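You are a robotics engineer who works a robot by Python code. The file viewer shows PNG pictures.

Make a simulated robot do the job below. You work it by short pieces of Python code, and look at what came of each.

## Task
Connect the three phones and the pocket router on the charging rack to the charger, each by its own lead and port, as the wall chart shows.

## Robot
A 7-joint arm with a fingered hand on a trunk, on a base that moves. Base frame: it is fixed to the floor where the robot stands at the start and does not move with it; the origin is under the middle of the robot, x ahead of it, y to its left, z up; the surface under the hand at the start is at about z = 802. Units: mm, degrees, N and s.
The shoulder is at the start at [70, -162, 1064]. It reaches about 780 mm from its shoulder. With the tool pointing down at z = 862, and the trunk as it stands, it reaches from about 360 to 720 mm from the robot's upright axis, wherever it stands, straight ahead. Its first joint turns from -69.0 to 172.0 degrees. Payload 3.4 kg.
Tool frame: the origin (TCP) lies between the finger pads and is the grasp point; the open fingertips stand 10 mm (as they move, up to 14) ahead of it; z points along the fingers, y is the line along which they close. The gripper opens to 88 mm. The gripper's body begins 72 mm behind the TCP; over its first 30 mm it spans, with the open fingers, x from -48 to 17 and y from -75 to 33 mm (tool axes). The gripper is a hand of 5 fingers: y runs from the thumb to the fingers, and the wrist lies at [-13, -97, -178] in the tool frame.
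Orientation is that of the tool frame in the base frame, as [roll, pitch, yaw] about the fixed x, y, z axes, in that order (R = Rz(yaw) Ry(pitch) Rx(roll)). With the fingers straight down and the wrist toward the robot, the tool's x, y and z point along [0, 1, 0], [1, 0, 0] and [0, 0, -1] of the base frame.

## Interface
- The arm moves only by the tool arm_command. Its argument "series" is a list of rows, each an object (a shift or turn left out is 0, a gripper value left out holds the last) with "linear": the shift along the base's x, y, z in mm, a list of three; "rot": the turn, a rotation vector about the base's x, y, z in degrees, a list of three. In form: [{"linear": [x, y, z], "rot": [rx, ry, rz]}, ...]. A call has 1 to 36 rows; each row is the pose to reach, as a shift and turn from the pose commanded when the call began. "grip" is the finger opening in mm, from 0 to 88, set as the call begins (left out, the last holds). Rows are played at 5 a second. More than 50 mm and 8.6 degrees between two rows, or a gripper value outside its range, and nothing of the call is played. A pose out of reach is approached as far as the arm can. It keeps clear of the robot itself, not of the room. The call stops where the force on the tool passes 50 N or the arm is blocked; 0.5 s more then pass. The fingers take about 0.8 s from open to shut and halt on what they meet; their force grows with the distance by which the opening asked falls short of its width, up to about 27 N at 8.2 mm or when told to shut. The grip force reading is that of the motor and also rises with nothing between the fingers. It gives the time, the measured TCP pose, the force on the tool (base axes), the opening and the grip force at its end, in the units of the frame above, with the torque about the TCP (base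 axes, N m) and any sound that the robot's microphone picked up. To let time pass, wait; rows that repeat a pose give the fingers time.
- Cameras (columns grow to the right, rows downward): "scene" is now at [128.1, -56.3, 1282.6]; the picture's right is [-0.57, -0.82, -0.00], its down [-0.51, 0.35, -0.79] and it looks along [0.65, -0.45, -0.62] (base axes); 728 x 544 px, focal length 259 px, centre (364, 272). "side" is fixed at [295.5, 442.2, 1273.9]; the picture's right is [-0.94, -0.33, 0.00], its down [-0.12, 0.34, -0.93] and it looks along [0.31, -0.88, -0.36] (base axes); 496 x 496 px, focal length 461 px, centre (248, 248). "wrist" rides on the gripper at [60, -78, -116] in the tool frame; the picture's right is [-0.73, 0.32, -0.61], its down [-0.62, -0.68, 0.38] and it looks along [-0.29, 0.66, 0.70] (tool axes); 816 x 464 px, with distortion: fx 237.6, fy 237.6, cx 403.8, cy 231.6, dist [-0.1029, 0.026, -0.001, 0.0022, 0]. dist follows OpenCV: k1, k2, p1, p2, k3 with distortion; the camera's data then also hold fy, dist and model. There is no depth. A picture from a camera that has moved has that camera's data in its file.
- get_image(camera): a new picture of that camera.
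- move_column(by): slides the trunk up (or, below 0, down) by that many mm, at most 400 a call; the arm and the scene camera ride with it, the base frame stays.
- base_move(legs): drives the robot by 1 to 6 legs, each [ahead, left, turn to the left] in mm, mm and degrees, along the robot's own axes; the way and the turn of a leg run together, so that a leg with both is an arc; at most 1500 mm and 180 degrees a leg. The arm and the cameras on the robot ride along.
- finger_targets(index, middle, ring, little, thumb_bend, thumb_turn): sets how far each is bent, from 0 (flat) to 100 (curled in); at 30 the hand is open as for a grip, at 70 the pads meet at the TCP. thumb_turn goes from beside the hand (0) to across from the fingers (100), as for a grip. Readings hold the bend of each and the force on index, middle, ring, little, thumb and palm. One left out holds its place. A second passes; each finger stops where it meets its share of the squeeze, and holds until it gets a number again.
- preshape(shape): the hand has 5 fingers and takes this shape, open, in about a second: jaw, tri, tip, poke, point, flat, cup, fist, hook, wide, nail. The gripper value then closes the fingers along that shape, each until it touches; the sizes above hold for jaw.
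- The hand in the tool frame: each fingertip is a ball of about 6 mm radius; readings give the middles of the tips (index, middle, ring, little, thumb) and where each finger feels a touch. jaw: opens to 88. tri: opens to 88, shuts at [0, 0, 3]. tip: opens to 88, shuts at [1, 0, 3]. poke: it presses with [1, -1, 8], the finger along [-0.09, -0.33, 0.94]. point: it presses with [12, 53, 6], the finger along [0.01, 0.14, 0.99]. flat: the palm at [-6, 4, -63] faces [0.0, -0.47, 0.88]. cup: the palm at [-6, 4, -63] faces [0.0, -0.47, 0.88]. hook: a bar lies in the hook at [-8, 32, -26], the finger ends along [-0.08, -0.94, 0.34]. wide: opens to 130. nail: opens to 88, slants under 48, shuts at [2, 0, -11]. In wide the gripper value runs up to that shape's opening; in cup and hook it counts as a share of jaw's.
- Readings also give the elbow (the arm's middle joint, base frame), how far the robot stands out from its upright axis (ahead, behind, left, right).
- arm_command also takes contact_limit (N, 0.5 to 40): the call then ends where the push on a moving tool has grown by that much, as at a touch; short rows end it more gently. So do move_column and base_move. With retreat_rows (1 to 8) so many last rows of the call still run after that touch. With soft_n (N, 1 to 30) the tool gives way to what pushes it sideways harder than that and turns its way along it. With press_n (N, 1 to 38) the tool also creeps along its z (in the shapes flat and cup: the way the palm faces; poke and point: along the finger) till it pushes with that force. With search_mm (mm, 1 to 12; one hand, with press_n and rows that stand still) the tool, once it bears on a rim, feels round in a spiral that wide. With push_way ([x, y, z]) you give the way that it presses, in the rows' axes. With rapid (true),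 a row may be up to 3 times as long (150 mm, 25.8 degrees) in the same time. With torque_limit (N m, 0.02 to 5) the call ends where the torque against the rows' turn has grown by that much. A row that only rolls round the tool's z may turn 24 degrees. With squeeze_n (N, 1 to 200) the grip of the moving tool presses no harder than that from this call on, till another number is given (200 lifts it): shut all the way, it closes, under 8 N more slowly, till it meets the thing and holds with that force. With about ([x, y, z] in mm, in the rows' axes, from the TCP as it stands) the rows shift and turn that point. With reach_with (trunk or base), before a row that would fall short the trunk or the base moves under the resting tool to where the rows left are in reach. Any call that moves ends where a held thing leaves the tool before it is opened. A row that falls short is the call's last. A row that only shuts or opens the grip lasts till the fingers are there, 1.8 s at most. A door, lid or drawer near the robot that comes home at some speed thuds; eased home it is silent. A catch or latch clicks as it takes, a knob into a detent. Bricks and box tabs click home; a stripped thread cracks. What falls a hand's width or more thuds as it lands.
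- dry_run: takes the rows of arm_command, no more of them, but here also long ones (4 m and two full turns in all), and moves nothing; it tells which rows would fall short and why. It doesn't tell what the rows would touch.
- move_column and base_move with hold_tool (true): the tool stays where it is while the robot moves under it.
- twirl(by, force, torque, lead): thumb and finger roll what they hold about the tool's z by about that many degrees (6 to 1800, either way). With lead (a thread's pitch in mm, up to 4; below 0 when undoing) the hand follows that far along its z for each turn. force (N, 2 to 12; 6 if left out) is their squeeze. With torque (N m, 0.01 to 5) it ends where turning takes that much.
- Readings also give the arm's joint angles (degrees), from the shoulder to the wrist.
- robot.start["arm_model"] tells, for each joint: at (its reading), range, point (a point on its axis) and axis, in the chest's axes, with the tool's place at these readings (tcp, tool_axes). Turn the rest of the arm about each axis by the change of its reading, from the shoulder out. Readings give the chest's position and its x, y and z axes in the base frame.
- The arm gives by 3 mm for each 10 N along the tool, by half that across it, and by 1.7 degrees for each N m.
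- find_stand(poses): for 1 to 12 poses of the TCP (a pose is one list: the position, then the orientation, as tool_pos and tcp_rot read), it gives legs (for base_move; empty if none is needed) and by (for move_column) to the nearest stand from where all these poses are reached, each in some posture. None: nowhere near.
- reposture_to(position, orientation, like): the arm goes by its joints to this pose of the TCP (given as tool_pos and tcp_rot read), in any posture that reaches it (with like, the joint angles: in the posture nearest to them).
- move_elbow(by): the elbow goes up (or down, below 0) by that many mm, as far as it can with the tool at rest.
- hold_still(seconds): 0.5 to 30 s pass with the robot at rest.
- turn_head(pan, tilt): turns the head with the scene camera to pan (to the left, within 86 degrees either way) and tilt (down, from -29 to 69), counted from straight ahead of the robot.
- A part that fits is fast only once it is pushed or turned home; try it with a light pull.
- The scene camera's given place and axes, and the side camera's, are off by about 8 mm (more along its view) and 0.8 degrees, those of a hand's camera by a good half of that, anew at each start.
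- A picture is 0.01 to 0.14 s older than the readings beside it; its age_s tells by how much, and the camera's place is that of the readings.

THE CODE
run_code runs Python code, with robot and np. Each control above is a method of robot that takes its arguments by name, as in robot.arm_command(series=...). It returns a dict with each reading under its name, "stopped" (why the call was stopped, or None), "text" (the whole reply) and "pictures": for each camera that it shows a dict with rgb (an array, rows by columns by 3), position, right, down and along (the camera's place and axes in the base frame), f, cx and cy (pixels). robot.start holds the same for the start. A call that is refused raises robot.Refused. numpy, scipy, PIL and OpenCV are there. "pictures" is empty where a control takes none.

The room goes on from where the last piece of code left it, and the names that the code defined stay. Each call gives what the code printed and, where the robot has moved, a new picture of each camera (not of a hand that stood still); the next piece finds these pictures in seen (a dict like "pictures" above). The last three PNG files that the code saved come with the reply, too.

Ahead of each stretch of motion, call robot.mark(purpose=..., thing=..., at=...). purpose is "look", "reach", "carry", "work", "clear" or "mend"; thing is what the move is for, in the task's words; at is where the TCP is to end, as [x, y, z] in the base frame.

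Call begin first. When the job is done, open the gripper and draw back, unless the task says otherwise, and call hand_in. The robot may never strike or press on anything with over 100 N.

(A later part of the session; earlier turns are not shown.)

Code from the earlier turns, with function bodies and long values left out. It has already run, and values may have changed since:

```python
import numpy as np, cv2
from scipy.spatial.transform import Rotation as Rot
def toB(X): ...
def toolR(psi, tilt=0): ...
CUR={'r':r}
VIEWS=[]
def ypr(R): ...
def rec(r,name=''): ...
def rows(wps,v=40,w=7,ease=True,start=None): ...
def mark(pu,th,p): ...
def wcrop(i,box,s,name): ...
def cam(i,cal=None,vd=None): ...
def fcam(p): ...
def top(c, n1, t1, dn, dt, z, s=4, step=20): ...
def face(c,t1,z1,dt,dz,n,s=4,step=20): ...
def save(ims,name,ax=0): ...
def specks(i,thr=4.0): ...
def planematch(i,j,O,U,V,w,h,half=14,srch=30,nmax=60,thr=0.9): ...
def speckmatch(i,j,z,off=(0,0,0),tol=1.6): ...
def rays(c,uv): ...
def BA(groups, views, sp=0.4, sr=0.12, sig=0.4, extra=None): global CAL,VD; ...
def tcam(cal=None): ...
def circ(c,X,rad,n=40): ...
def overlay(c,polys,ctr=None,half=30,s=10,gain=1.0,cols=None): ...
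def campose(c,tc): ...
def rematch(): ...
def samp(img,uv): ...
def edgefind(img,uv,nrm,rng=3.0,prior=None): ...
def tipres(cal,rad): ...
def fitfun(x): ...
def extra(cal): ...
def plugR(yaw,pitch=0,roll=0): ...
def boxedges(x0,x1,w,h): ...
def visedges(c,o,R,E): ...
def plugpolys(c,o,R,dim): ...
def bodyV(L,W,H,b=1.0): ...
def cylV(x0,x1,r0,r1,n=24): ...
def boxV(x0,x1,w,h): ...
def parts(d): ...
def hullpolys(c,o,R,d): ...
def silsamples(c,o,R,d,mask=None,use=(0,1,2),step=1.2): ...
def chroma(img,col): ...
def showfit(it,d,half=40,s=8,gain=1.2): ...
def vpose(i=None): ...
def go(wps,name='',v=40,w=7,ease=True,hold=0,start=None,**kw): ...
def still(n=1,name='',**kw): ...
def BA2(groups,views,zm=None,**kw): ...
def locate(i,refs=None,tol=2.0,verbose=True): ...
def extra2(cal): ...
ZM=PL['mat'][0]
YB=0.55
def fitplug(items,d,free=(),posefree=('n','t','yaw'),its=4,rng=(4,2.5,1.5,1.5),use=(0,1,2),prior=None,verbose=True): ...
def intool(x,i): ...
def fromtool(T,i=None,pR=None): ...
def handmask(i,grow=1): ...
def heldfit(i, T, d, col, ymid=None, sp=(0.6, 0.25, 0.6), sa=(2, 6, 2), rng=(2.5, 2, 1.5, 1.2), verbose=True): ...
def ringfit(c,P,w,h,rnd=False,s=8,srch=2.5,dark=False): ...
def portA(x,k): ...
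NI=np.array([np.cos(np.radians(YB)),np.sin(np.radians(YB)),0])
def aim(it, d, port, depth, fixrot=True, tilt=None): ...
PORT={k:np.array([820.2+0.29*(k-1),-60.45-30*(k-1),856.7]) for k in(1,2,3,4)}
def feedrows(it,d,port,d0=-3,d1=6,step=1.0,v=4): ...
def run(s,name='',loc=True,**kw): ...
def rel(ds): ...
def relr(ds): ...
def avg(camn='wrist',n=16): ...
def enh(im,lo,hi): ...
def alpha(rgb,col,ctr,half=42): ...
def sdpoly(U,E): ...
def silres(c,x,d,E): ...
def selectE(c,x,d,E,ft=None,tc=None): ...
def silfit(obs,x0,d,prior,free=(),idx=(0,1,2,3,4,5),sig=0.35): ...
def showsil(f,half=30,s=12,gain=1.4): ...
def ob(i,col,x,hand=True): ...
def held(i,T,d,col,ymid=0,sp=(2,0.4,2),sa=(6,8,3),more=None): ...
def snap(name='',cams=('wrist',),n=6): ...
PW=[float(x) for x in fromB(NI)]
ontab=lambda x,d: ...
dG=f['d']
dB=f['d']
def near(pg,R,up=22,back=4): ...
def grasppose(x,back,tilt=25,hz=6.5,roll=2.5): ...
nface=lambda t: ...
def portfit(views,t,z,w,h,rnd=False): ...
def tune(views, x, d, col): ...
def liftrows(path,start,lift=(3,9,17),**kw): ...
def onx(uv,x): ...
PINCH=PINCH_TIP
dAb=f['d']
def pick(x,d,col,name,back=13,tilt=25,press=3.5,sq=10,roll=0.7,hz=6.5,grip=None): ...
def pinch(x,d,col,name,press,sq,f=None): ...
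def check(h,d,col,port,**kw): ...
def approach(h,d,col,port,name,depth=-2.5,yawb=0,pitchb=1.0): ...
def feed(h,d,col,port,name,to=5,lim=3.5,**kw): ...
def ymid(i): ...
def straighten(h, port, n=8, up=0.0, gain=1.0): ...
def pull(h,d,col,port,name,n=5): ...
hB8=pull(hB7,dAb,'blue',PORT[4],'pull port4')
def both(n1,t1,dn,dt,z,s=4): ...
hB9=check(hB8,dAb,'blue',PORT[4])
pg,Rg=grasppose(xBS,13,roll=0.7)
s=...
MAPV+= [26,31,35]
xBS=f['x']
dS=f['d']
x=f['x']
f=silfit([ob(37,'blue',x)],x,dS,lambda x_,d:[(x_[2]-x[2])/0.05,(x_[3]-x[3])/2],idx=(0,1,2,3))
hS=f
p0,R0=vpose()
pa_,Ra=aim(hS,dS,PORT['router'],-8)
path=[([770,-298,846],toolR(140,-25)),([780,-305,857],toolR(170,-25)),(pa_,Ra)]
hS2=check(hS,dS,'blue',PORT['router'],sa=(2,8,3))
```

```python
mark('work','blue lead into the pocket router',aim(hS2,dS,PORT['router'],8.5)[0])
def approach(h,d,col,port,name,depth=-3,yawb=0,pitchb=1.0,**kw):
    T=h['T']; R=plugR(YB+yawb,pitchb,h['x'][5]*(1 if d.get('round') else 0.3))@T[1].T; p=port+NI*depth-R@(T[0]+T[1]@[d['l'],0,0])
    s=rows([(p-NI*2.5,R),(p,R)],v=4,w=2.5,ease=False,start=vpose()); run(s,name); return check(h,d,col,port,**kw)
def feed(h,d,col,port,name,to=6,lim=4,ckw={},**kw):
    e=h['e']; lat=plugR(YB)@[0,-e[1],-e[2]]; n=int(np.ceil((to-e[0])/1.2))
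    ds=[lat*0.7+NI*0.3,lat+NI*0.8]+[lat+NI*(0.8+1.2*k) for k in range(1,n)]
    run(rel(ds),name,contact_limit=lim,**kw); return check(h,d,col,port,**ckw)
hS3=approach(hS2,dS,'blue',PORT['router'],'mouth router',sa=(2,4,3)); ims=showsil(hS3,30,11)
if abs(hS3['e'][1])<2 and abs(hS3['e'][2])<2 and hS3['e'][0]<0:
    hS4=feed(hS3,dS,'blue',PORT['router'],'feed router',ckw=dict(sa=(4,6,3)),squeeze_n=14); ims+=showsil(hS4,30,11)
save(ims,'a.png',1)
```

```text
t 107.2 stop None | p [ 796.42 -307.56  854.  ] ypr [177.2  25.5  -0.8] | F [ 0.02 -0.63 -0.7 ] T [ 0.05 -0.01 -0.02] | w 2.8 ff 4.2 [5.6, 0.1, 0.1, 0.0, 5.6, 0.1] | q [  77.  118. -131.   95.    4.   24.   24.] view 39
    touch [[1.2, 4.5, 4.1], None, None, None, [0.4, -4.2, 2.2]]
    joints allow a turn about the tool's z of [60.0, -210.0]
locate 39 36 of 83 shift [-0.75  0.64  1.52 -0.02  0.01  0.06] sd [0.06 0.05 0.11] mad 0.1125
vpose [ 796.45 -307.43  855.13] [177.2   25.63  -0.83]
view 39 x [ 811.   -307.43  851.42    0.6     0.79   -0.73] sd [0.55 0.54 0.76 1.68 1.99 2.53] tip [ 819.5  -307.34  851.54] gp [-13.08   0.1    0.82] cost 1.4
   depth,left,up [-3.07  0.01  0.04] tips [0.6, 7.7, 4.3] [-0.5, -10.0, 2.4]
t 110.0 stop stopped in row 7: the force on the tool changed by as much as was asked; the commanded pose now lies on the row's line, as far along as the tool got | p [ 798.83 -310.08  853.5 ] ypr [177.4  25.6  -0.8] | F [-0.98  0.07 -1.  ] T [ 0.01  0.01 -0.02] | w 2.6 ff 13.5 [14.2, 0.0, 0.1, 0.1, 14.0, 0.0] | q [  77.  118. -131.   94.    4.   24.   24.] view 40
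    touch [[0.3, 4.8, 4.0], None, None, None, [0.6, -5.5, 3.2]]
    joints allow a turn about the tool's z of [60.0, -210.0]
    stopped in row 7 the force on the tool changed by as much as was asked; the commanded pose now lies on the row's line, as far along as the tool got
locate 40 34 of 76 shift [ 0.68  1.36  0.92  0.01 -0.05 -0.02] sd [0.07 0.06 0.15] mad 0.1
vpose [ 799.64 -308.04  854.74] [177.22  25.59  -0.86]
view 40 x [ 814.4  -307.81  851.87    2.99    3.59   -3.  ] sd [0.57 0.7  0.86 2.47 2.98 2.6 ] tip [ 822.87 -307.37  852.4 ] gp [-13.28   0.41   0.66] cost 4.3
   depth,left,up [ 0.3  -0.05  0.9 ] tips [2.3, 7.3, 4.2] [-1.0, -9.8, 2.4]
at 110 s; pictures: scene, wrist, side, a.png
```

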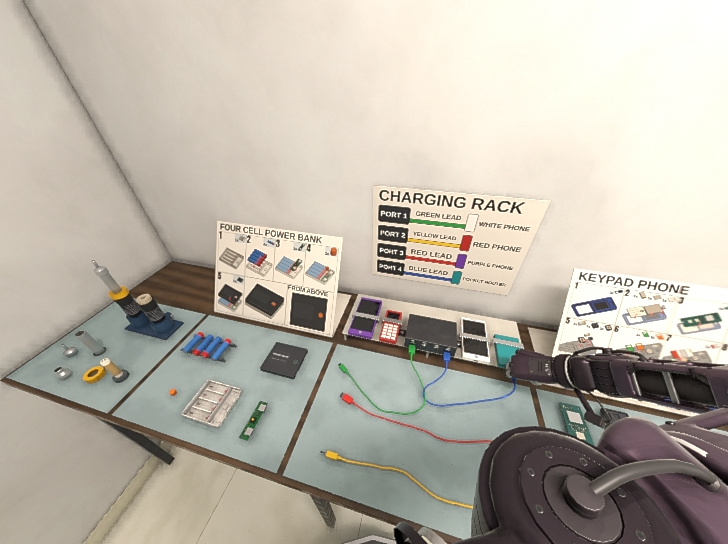

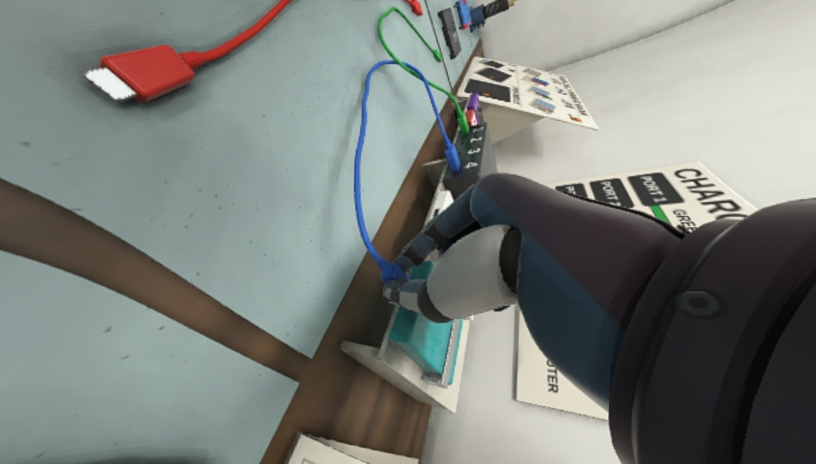

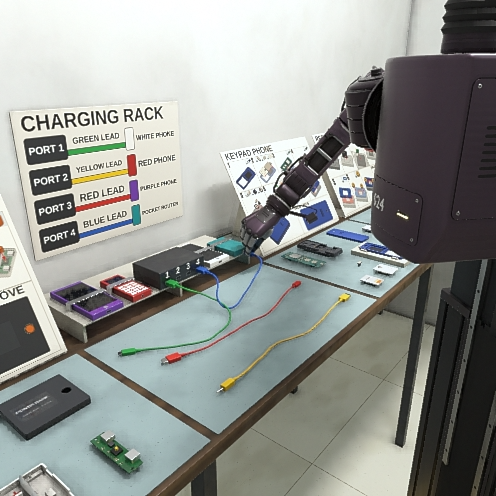

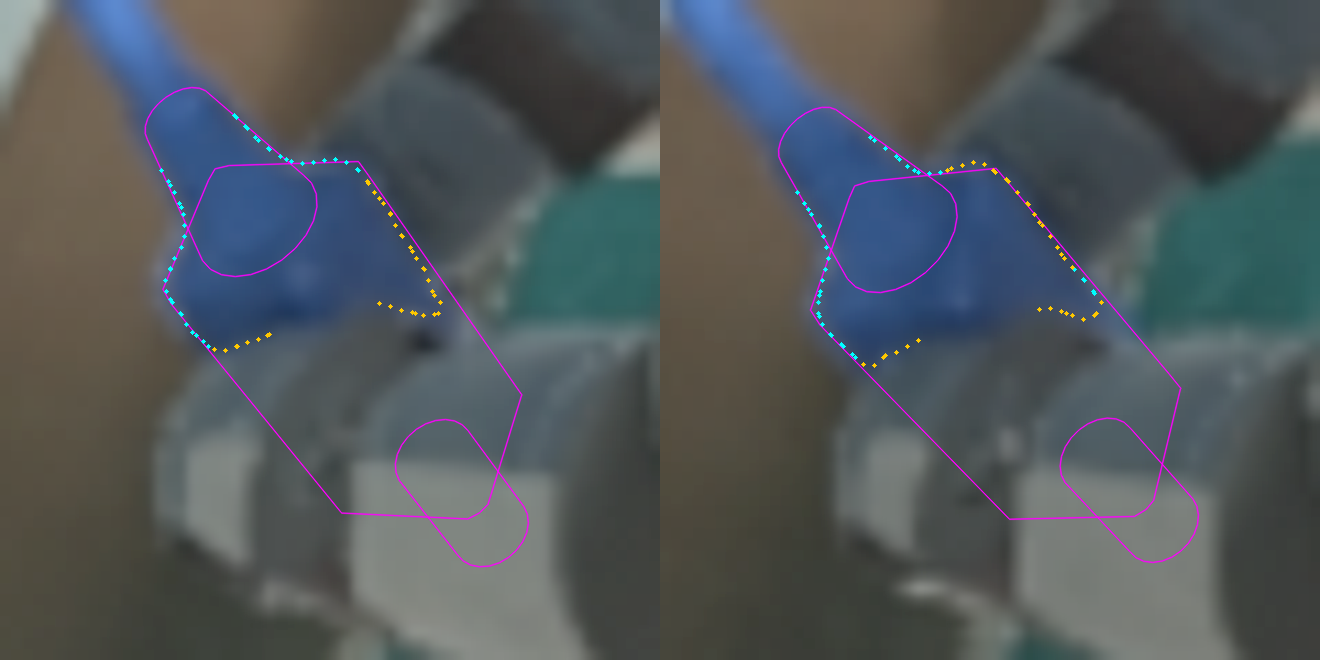

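```python
def straighten(h,port,n=8,up=0.0,gain=1.0,centre=0.5,rnd=False):
    x=h['x']; p,R=vpose(); Rp=plugR(*x[3:]); dR=plugR(YB,up,x[5]*(1 if rnd else 0.5))@Rp.T; e=h['e']
    tip=h['tip']*(1-centre)+(port+NI*e[0])*centre; p2=tip+dR@(p-h['tip']); rv=Rot.from_matrix(dR).as_rotvec(degrees=True)*gain; dl=(p2-p); dl-=NI*(dl@NI)
    print('shift',dl,'turn',rv); full=np.r_[dl,rv]
    return relr([full*0.5]+[full]*n)
r=run(straighten(hS4,PORT['router'],n=8,gain=1,centre=0.5,rnd=True),'press router',press_n=10,push_way=PW,squeeze_n=18)
hS5=check(hS4,dS,'blue',PORT['router'],sa=(4,6,3)); save(showsil(hS5,30,12),'a.png')
```

```text
shift [-0.01  1.01  1.  ] turn [-0.11  3.58 -2.44]
t 112.0 stop None | p [ 802.97 -308.58  855.3 ] ypr [175.2  21.4  -0.4] | F [-8.59  1.66  0.3 ] T [0.01 0.03 0.05] | w 2.7 ff 17.5 [20.1, 0.0, 0.0, 0.1, 18.8, 0.0] | q [  72.  115. -127.   93.    6.   25.   30.] view 41
    mean force [-6.19, 3.67, 0.24]
    touch [[1.3, 5.2, 3.9], None, None, None, [0.4, -4.8, 2.7]]
    joints allow a turn about the tool's z of [60.0, -210.0]
locate 41 35 of 80 shift [-0.31  1.19  0.94 -0.02 -0.01 -0.11] sd [0.07 0.06 0.14] mad 0.13
vpose [ 803.36 -306.83  856.52] [175.16  21.49  -0.41]
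view 41 x [ 815.61 -306.45  852.22    0.2    -1.19   -3.78] sd [0.56 0.7  0.9  2.49 2.9  2.52] tip [ 824.11 -306.42  852.04] gp [-11.03  -0.49   0.88] cost 1.9
   depth,left,up [1.55 0.89 0.54] tips [2.3, 7.3, 4.2] [0.9, -8.0, 2.4]
at 112 s; pictures: scene, wrist, side, a.png
```

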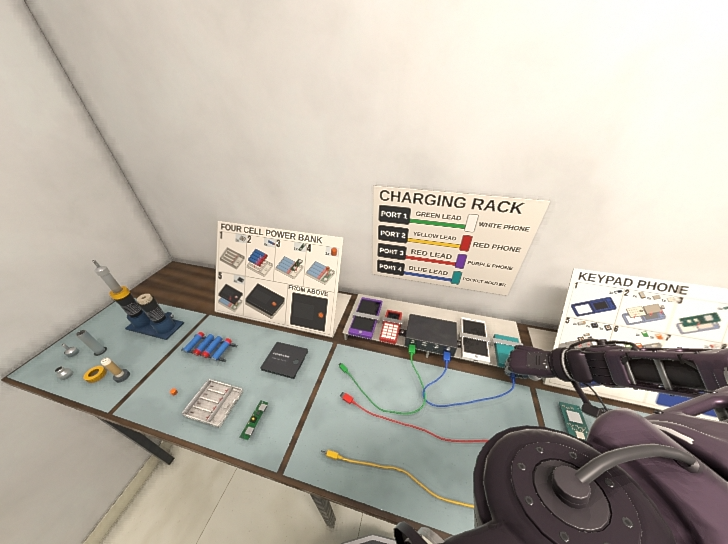

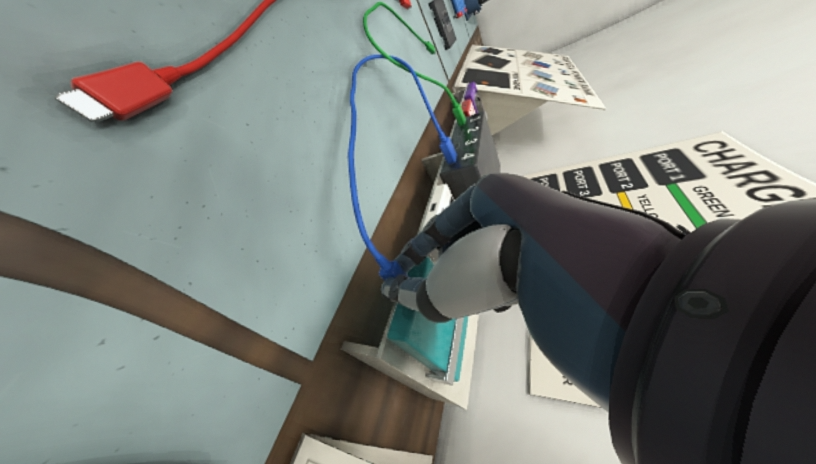

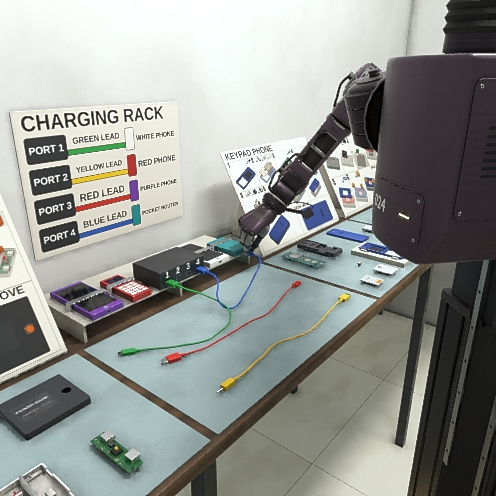

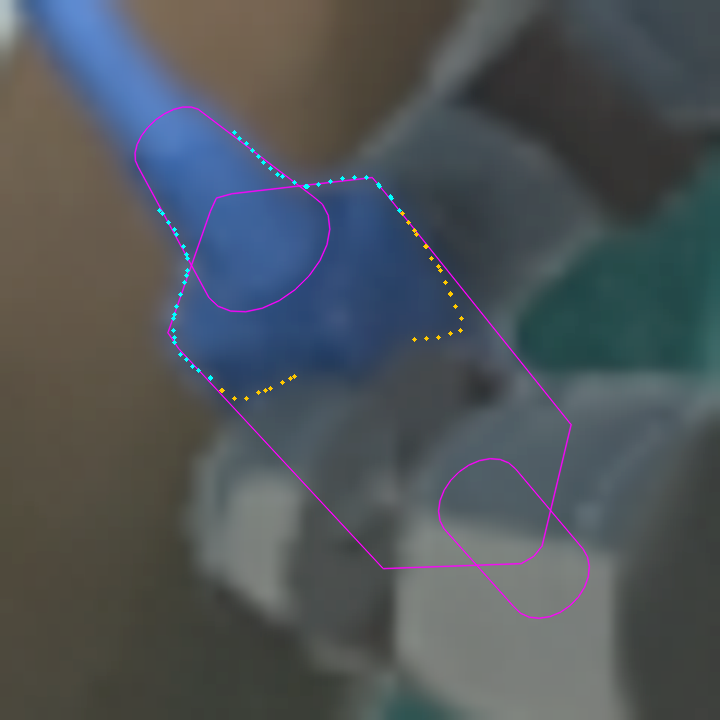

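```python
ds=[[0,0.2,-0.2,0,0,0],[0,0.3,-0.4,0,0,0]]+[[0,0.3,-0.4,0,0,0]]*7
r=run(relr(ds),'home router',press_n=15,push_way=PW,squeeze_n=22)
hS6=check(hS5,dS,'blue',PORT['router'],sa=(4,6,3)); save(showsil(hS6,30,12),'a.png')
```

```text
t 114.0 stop None | p [ 807.63 -307.95  855.6 ] ypr [175.3  21.4  -0.4] | F [-11.05   1.41   1.8 ] T [0.01 0.04 0.04] | w 2.4 ff 21.9 [23.6, 0.1, 0.0, 0.1, 22.6, 0.0] | q [  72.  114. -127.   91.    6.   26.   30.] view 42
    mean force [-9.12, 5.83, 0.86]
    touch [[1.4, 4.5, 2.9], None, None, None, [0.4, -4.1, 3.7]]
    joints allow a turn about the tool's z of [130.0, -210.0]
    heard snap
locate 42 44 of 87 shift [ 0.04  1.58  0.49 -0.02 -0.04 -0.05] sd [0.07 0.06 0.15] mad 0.1475
vpose [ 808.54 -306.07  856.1 ] [175.23  21.4   -0.45]
view 42 x [ 820.39 -305.8   851.27   -0.13   -2.79   -4.03] sd [0.6  0.64 0.77 2.44 2.74 2.51] tip [ 828.88 -305.82  850.85] gp [-10.68  -0.45   1.12] cost 0.9
   depth,left,up [ 6.32  1.45 -0.65] tips [0.8, 8.3, 4.4] [0.9, -8.0, 2.4]
at 114 s; pictures: scene, wrist, side, a.png
```

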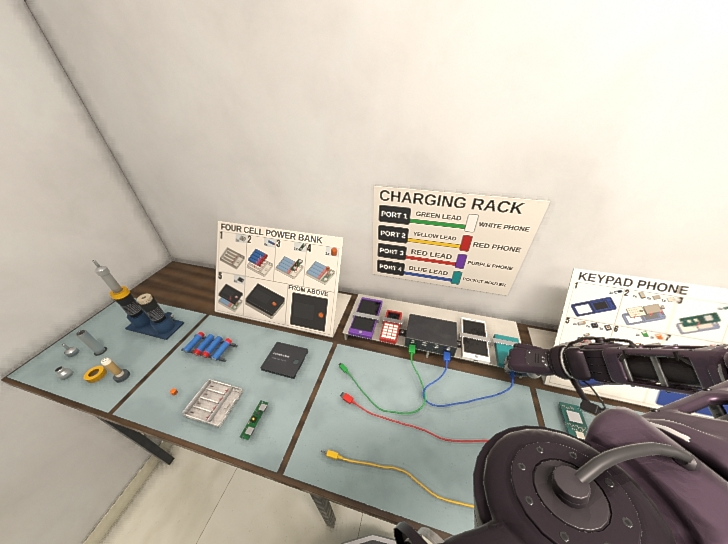

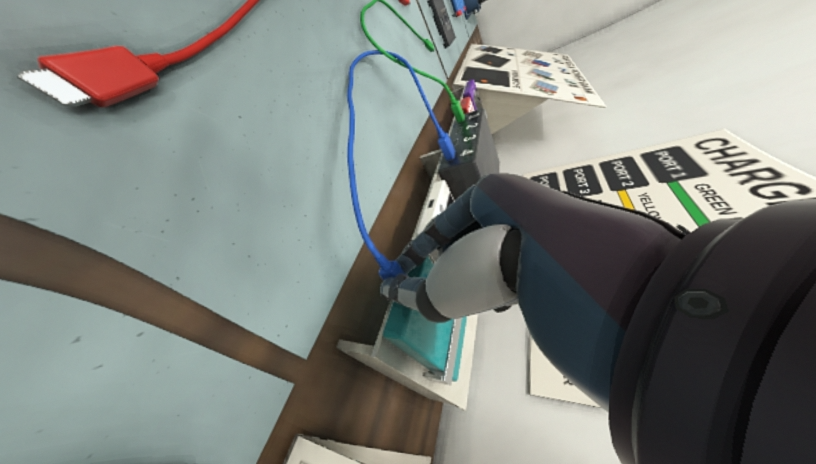

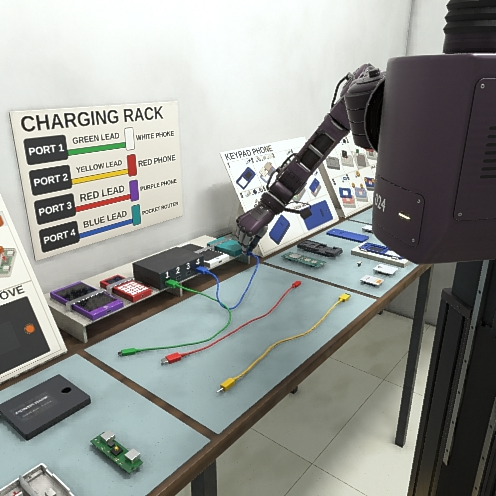

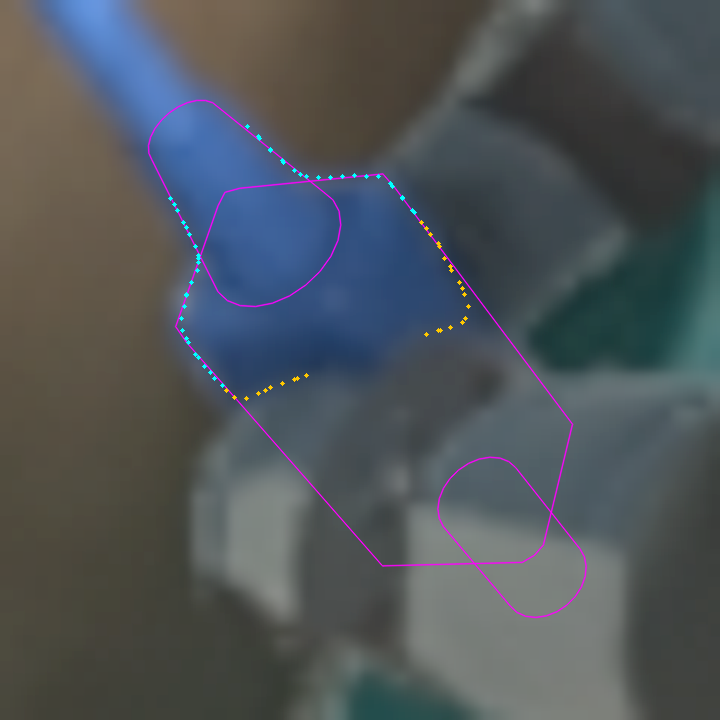

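```python
r=run(rel([[0,0,0]]*6),'home router 2',press_n=15,push_way=PW)
hS7=check(hS6,dS,'blue',PORT['router'],sa=(4,6,3))
save([face(cam(j),-300,875,70,40,822.7,10,5) for j in(38,41,len(VIEWS)-1)],'a.png')
```

```text
t 115.5 stop None | p [ 808.07 -308.    855.8 ] ypr [175.3  21.2  -0.5] | F [-15.36   0.69  -1.  ] T [0.02 0.03 0.06] | w 2.4 ff 21.6 [23.8, 0.0, 0.0, 0.1, 23.1, 0.0] | q [  72.  114. -127.   91.    6.   26.   30.] view 43
    mean force [-12.75, 6.03, 0.09]
    touch [[0.6, 5.4, 3.3], None, None, None, [2.1, -5.2, 3.1]]
    joints allow a turn about the tool's z of [130.0, -220.0]
locate 43 40 of 80 shift [ 0.21  1.45  0.71 -0.01  0.   -0.08] sd [0.06 0.05 0.14] mad 0.115
vpose [ 809.08 -306.05  856.32] [175.28  21.26  -0.35]
view 43 x [ 820.45 -306.09  851.57   -0.24   -2.83   -3.5 ] sd [0.63 0.63 0.78 2.47 2.8  2.56] tip [ 828.94 -306.13  851.15] gp [-10.21  -0.15   1.07] cost 1.6
   depth,left,up [ 6.38  1.14 -0.35] tips [1.5, 6.7, 3.2] [0.9, -8.0, 2.4]
at 116 s; pictures: scene, wrist, side, a.png
```

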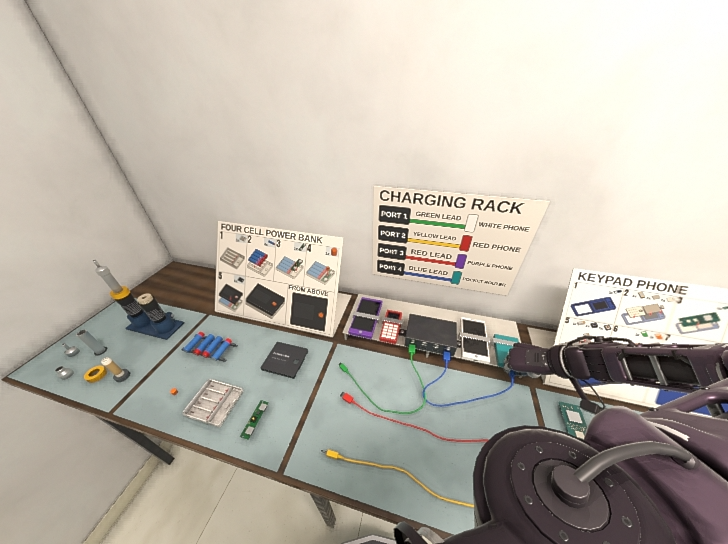

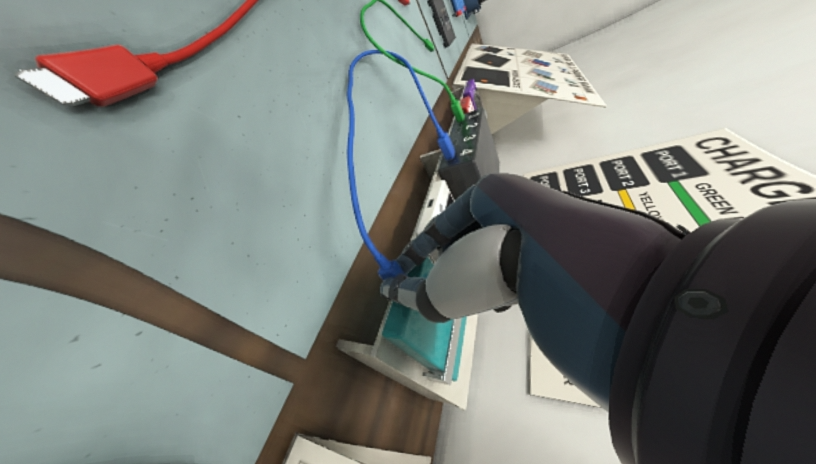

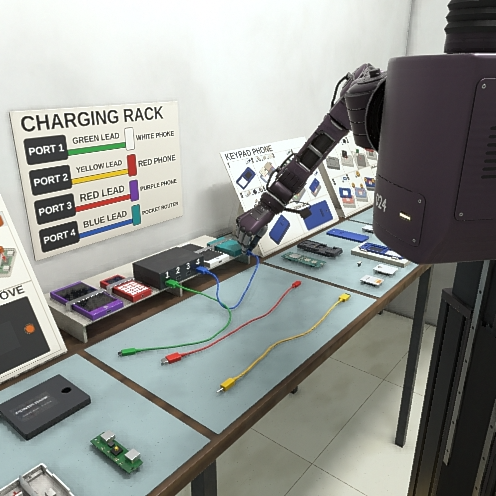

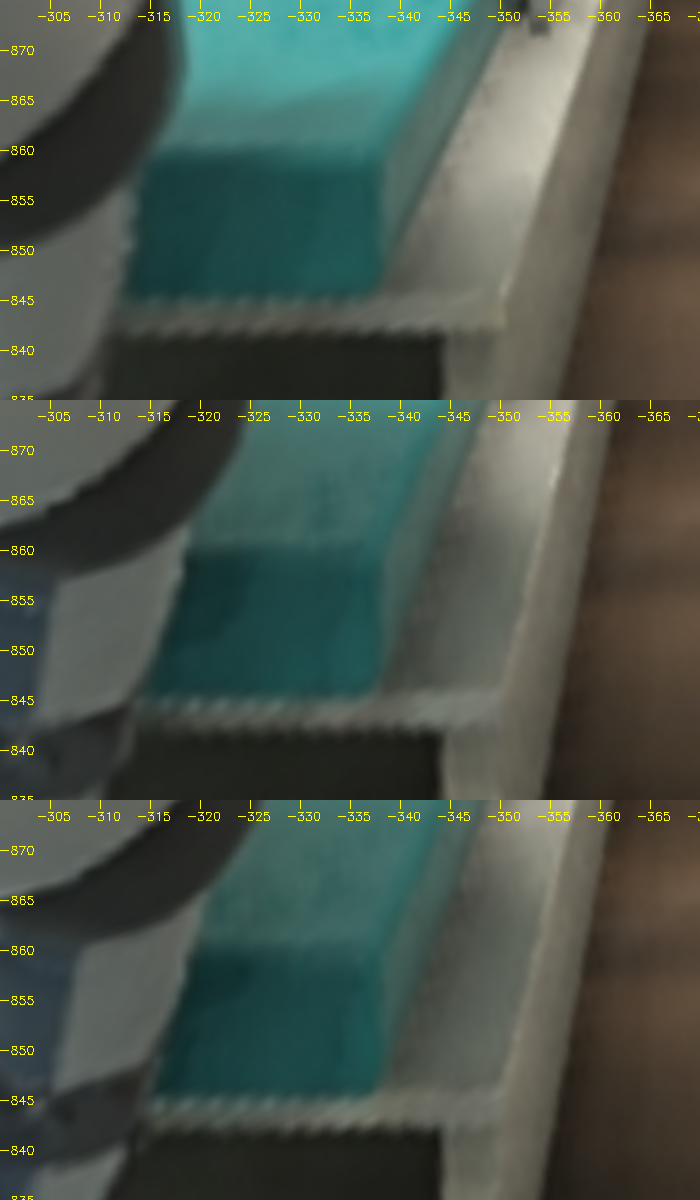

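```python
def pull(h,d,col,port,name,**kw):
    F=-toB(CUR['r']['ft_force'])[0]; D=0.46*(F+2.0)
    run(rel([-NI*D*k for k in(.35,.7,1,1,1)]),name); return check(h,d,col,port,**kw)
hS8=pull(hS7,dS,'blue',PORT['router'],'pull router',sa=(4,6,3))
x=np.array([742.8,117.9,807.88,57.3,0,0.])
f=silfit([ob(j,'green',x,False) for j in(26,31)],x,dG,ontab,idx=(0,1,2,3)); print(f['x'])
save(both(850,160,260,200,808,3.5),'a.png',1)
```

```text
t 116.6 stop None | p [ 805.85 -307.74  854.7 ] ypr [175.2  21.5  -0.3] | F [-3.33  1.55  0.5 ] T [0.04 0.03 0.01] | w 1.9 ff 22.0 [22.3, 0.1, 0.1, 0.0, 21.7, 0.0] | q [  72.  115. -127.   92.    6.   25.   30.] view 44
    mean force [-3.32, 2.5, 0.24]
    touch [[0.8, 5.0, 2.7], None, None, None, [0.2, -5.0, 3.1]]
    joints allow a turn about the tool's z of [60.0, -210.0]
locate 44 35 of 80 shift [ 0.06  1.05  0.47 -0.   -0.01 -0.02] sd [0.06 0.06 0.13] mad 0.1025
vpose [ 806.81 -306.42  855.94] [175.05  21.65  -0.35]
view 44 x [ 819.82 -306.62  851.93    1.29   -2.61   -4.5 ] sd [0.76 0.62 0.8  2.59 2.85 2.49] tip [ 828.31 -306.42  851.54] gp [-11.78   0.35   0.34] cost 1.8
   depth,left,up [5.75 0.85 0.04] tips [0.9, 7.3, 2.4] [-1.5, -8.6, 1.9]
[743.1  118.06 807.87  56.82   0.     0.  ]
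at 117 s; pictures: scene, wrist, side, a.png
```

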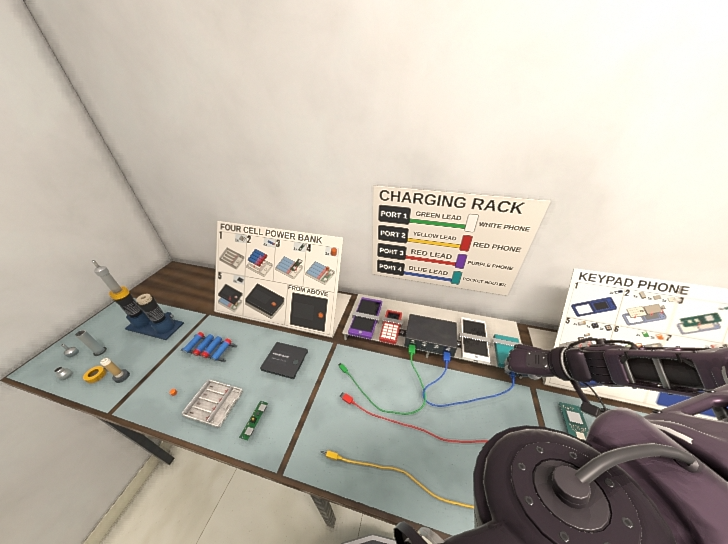

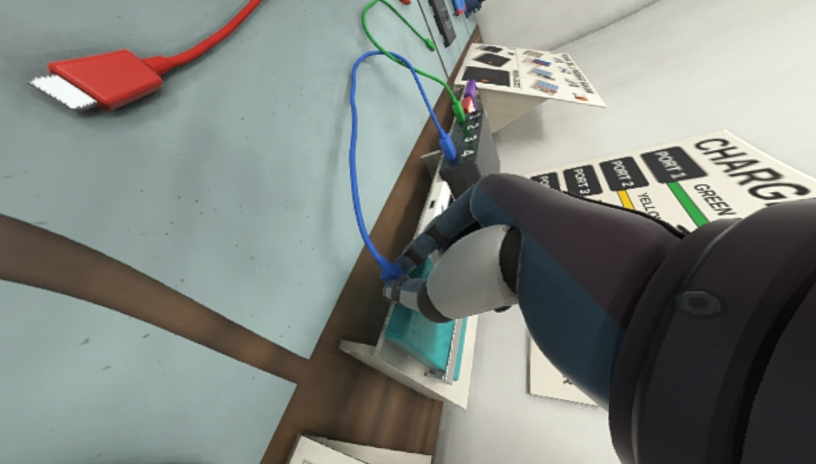

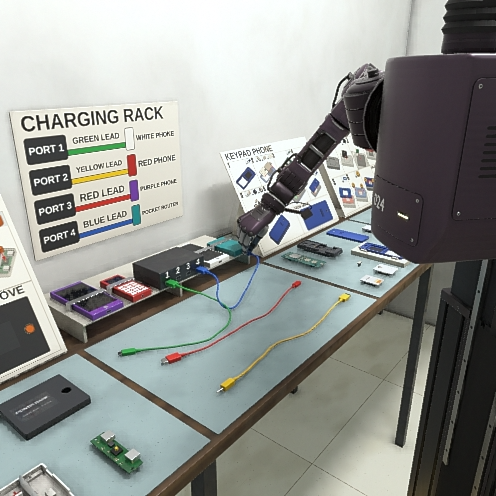

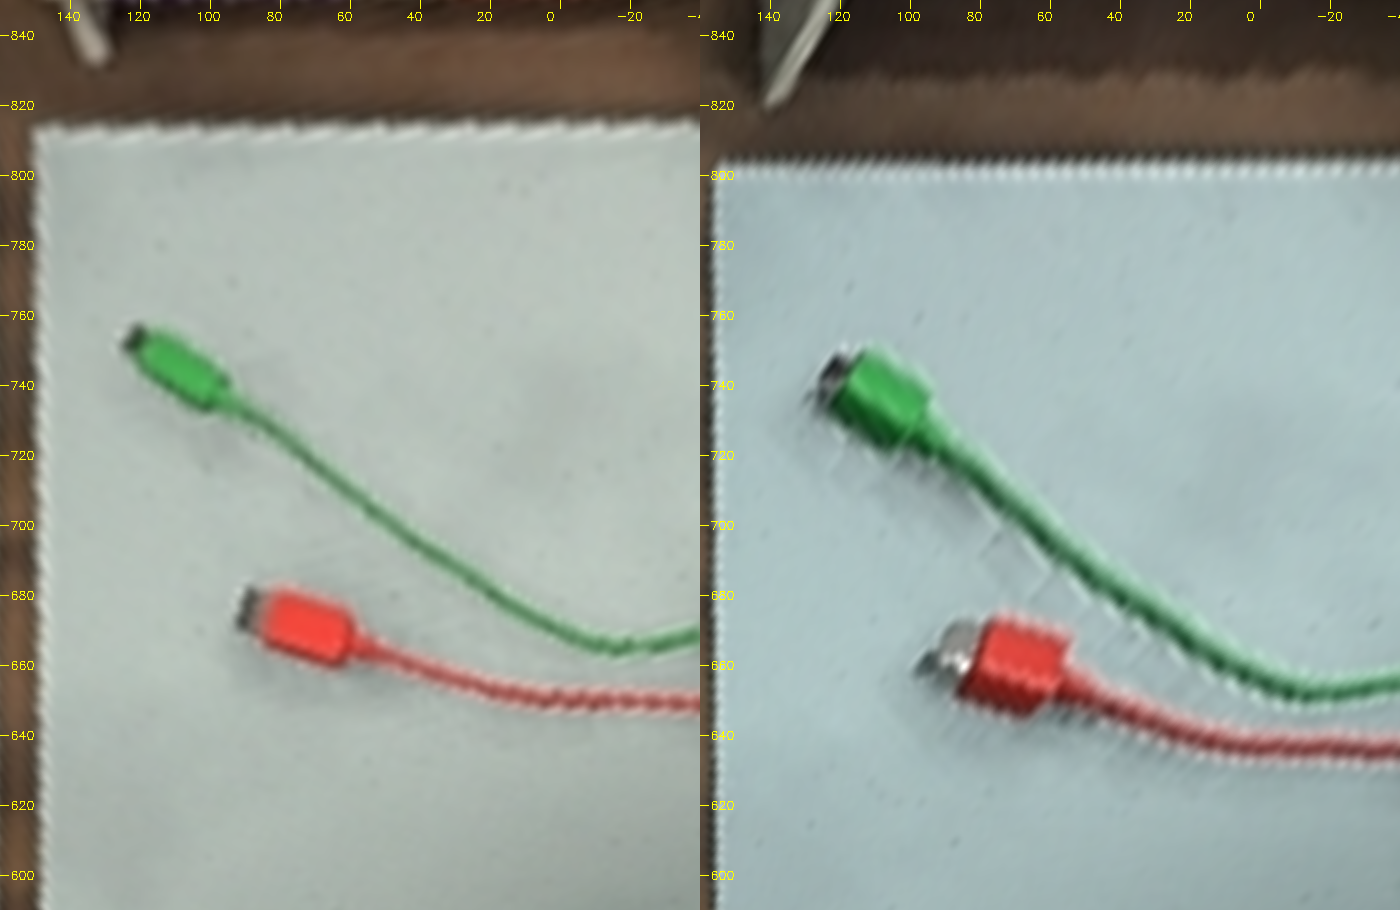

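```python
run(rel([-NI*k for k in(1.7,3.2,3.2)]),'pull router 2'); hS9=check(hS8,dS,'blue',PORT['router'],sa=(4,6,3))
p0,R0=vpose(); mark('clear','blue lead, router plug',p0+[-6,8,25])
r=run(rel([[0,0,0]]),'release router',grip=24,loc=False); p0,R0=vpose()
r=run(rows([(p0+[-3,0,14],R0),(p0+[-10,25,30],toolR(183,-25))],v=15,start=(p0,R0)),'off router'); i=len(VIEWS)-1
x=np.r_[PORT['router']-NI*1,YB,0,0]
f=silfit([ob(i,'blue',x)],x,dS,lambda x_,d:np.r_[(x_[1:3]-x[1:3])/0.3,(x_[3:]-x[3:])/[3,3,10]]); print(f['x'],f['x'][:3]-PORT['router']); save(showsil(f,36,12),'a.png')
```

```text
t 117.7 stop None | p [ 805.31 -308.58  854.2 ] ypr [174.9  21.7  -0.3] | F [ 2.48 -1.55 -0.2 ] T [-0.03 -0.01 -0.04] | w 2.2 ff 22.0 [15.1, 0.1, 0.1, 0.1, 16.0, 0.0] | q [  72.  115. -127.   93.    6.   24.   29.] view 45
    touch [[1.0, 4.7, 2.5], None, None, None, [-0.7, -5.2, 3.2]]
    joints allow a turn about the tool's z of [60.0, -210.0]
locate 45 38 of 85 shift [ 0.26  0.74  0.64  0.04 -0.05 -0.07] sd [0.07 0.06 0.16] mad 0.12
vpose [ 805.54 -306.84  855.29] [174.91  21.73  -0.29]
view 45 x [ 820.04 -306.72  852.24    3.64   -0.08   -5.91] sd [0.72 0.64 0.92 2.49 3.09 2.53] tip [ 828.52 -306.18  852.23] gp [-13.23   0.64  -0.06] cost 1.7
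   depth,left,up [5.97 1.09 0.73] tips [0.7, 7.2, 3.6] [-2.4, -9.0, 1.8]
t 119.1 stop None | p [ 804.49 -307.81  854.5 ] ypr [175.1  21.6  -0.4] | F [ 0.12  0.26 -1.1 ] T [ 0.03  0.01 -0.01] | w 25.2 ff 0.1 [0.0, 0.0, 0.0, 0.0, 0.0, 0.1] | q [  72.  115. -127.   93.    6.   24.   29.] view 46
    mean force [0.62, -0.47, -0.37]
    joints allow a turn about the tool's z of [60.0, -210.0]
t 120.5 stop None | p [ 793.99 -283.33  884.4 ] ypr [183.2  24.9   0.1] | F [-0.44  0.05  0.  ] T [-0.04  0.01  0.03] | w 24.9 ff 0.1 [0.0, 0.0, 0.0, 0.0, 0.0, 0.0] | q [  65.  118. -118.  101.    1.   24.   28.] view 47
    joints allow a turn about the tool's z of [60.0, -210.0]
locate 47 39 of 80 shift [0.44 2.   0.33 0.04 0.   0.04] sd [0.1  0.09 0.16] mad 0.1375
vpose [ 794.7  -281.24  884.98] [183.1   24.96   0.18]
[ 821.03 -307.02  851.78    0.14    1.88   -5.6 ] [-1.54  0.3   0.28]
at 120 s; pictures: scene, wrist, side, a.png
```

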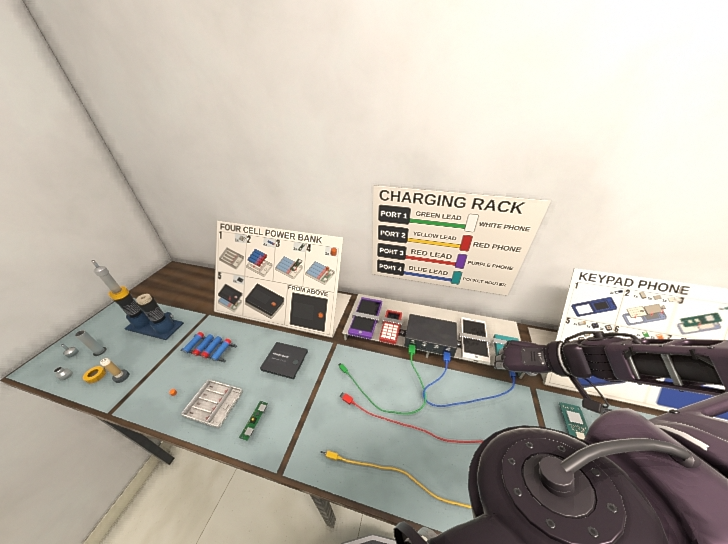

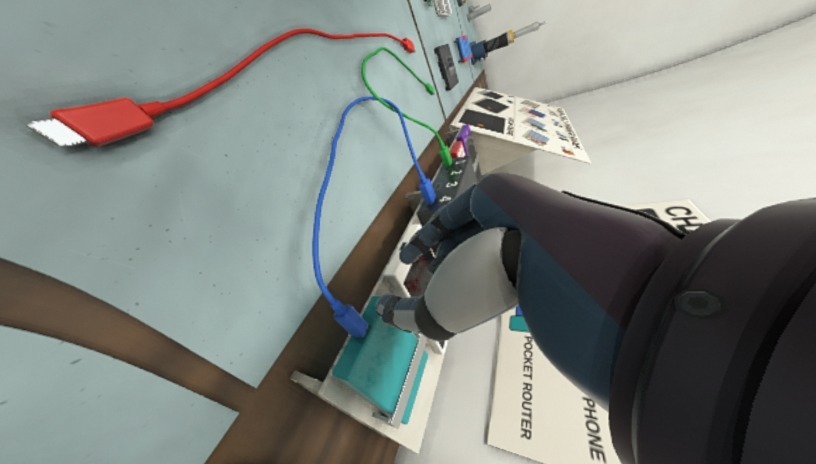

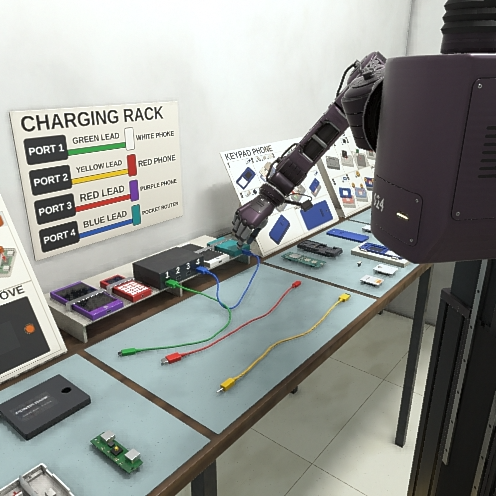

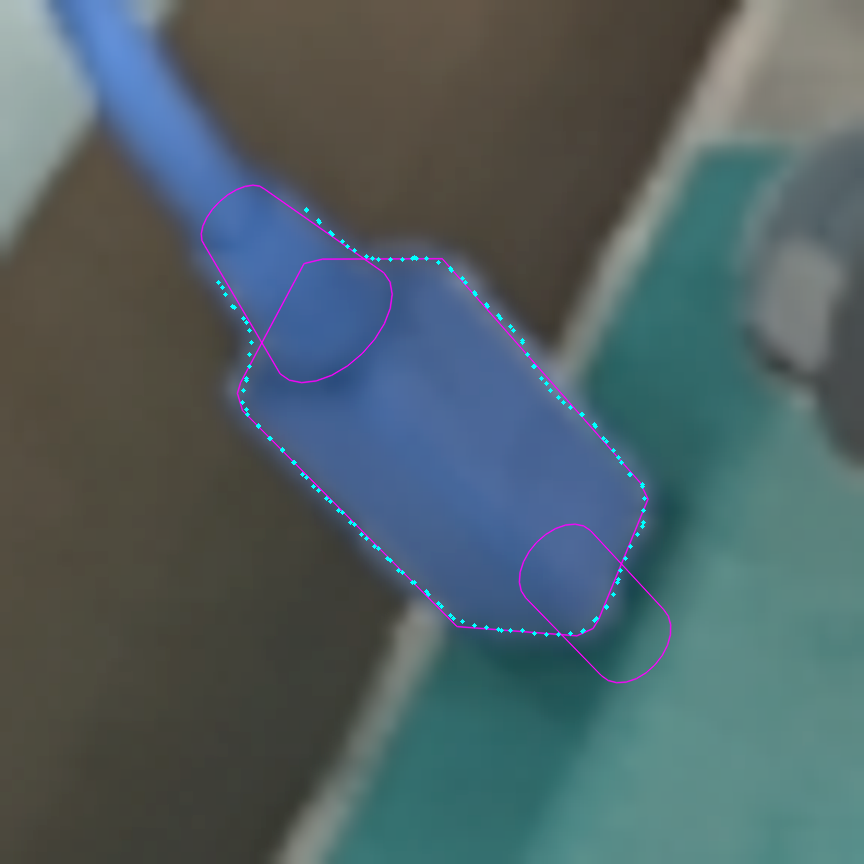

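```python
PINCH=PINCH_NAIL=np.array([1.0,0,-10.7])
xGS=np.array([743.1,118.06,807.87,56.8,0,0.])
p0,R0=vpose(); pg,Rg=grasppose(xGS,13,tilt=20,roll=0,hz=7)
path=[([770,-150,895],toolR(190,-24)),([745,20,875],toolR(218,-21)),(near(pg,Rg,17,3),Rg)]
s=robot.dry_run(series=rows(path+[(pg-[0,0,3],Rg)],start=(p0,R0)))['text']; print(s)
if s.startswith('every row'):
    mark('reach','green lead, phone plug',pg)
    rec(robot.preshape(shape='nail'))
    r=run(rows(path,v=38,w=7,start=(p0,R0)),'pre greenS2',grip=17); i=len(VIEWS)-1
    f=silfit([ob(i,'green',xGS,False)],xGS,dG,ontab,idx=(0,1,2,3)); print(f['x'],r['fingertips'],toB(r['elbow'])); save(showsil(f,50,8),'a.png')
```

```text
every row is in reach
fingertips at the last pose, as now bent (base frame): [[720.0, -135.0, 794.0], [726.0, -157.0, 837.0], [737.0, -152.0, 848.0], [743.0, -149.0, 857.0], [742.0, -165.0, 796.0]]
t 125.6 stop None | p [735.79 105.2  818.  ] ypr [236.6  20.2  -0.2] | F [-0.25 -0.2  -0.7 ] T [ 0.02  0.01 -0.01] | w 16.8 ff 0.0 [0.1, 0.0, 0.0, 0.0, 0.0, 0.0] | q [ 25.  50. -36.  87. -88.  62.  84.] view 48
    joints allow a turn about the tool's z of [100.0, -210.0]
locate 48 60 of 75 shift [ 0.29  0.5   0.94 -0.01  0.1   0.04] sd [0.02 0.02 0.07] mad 0.0875
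vpose [736.99 106.91 819.11] [236.61  20.18  -0.24]
[742.86 117.99 807.88  56.82   0.     0.  ] [[1.4, 13.9, -11.6], [-6.6, -3.2, -38.3], [-20.6, -5.8, -45.8], [-31.6, -7.6, -51.1], [2.4, -14.4, -10.5]] [ 679.48 -222.21 1034.2 ]
at 126 s; pictures: scene, wrist, side, a.png
```

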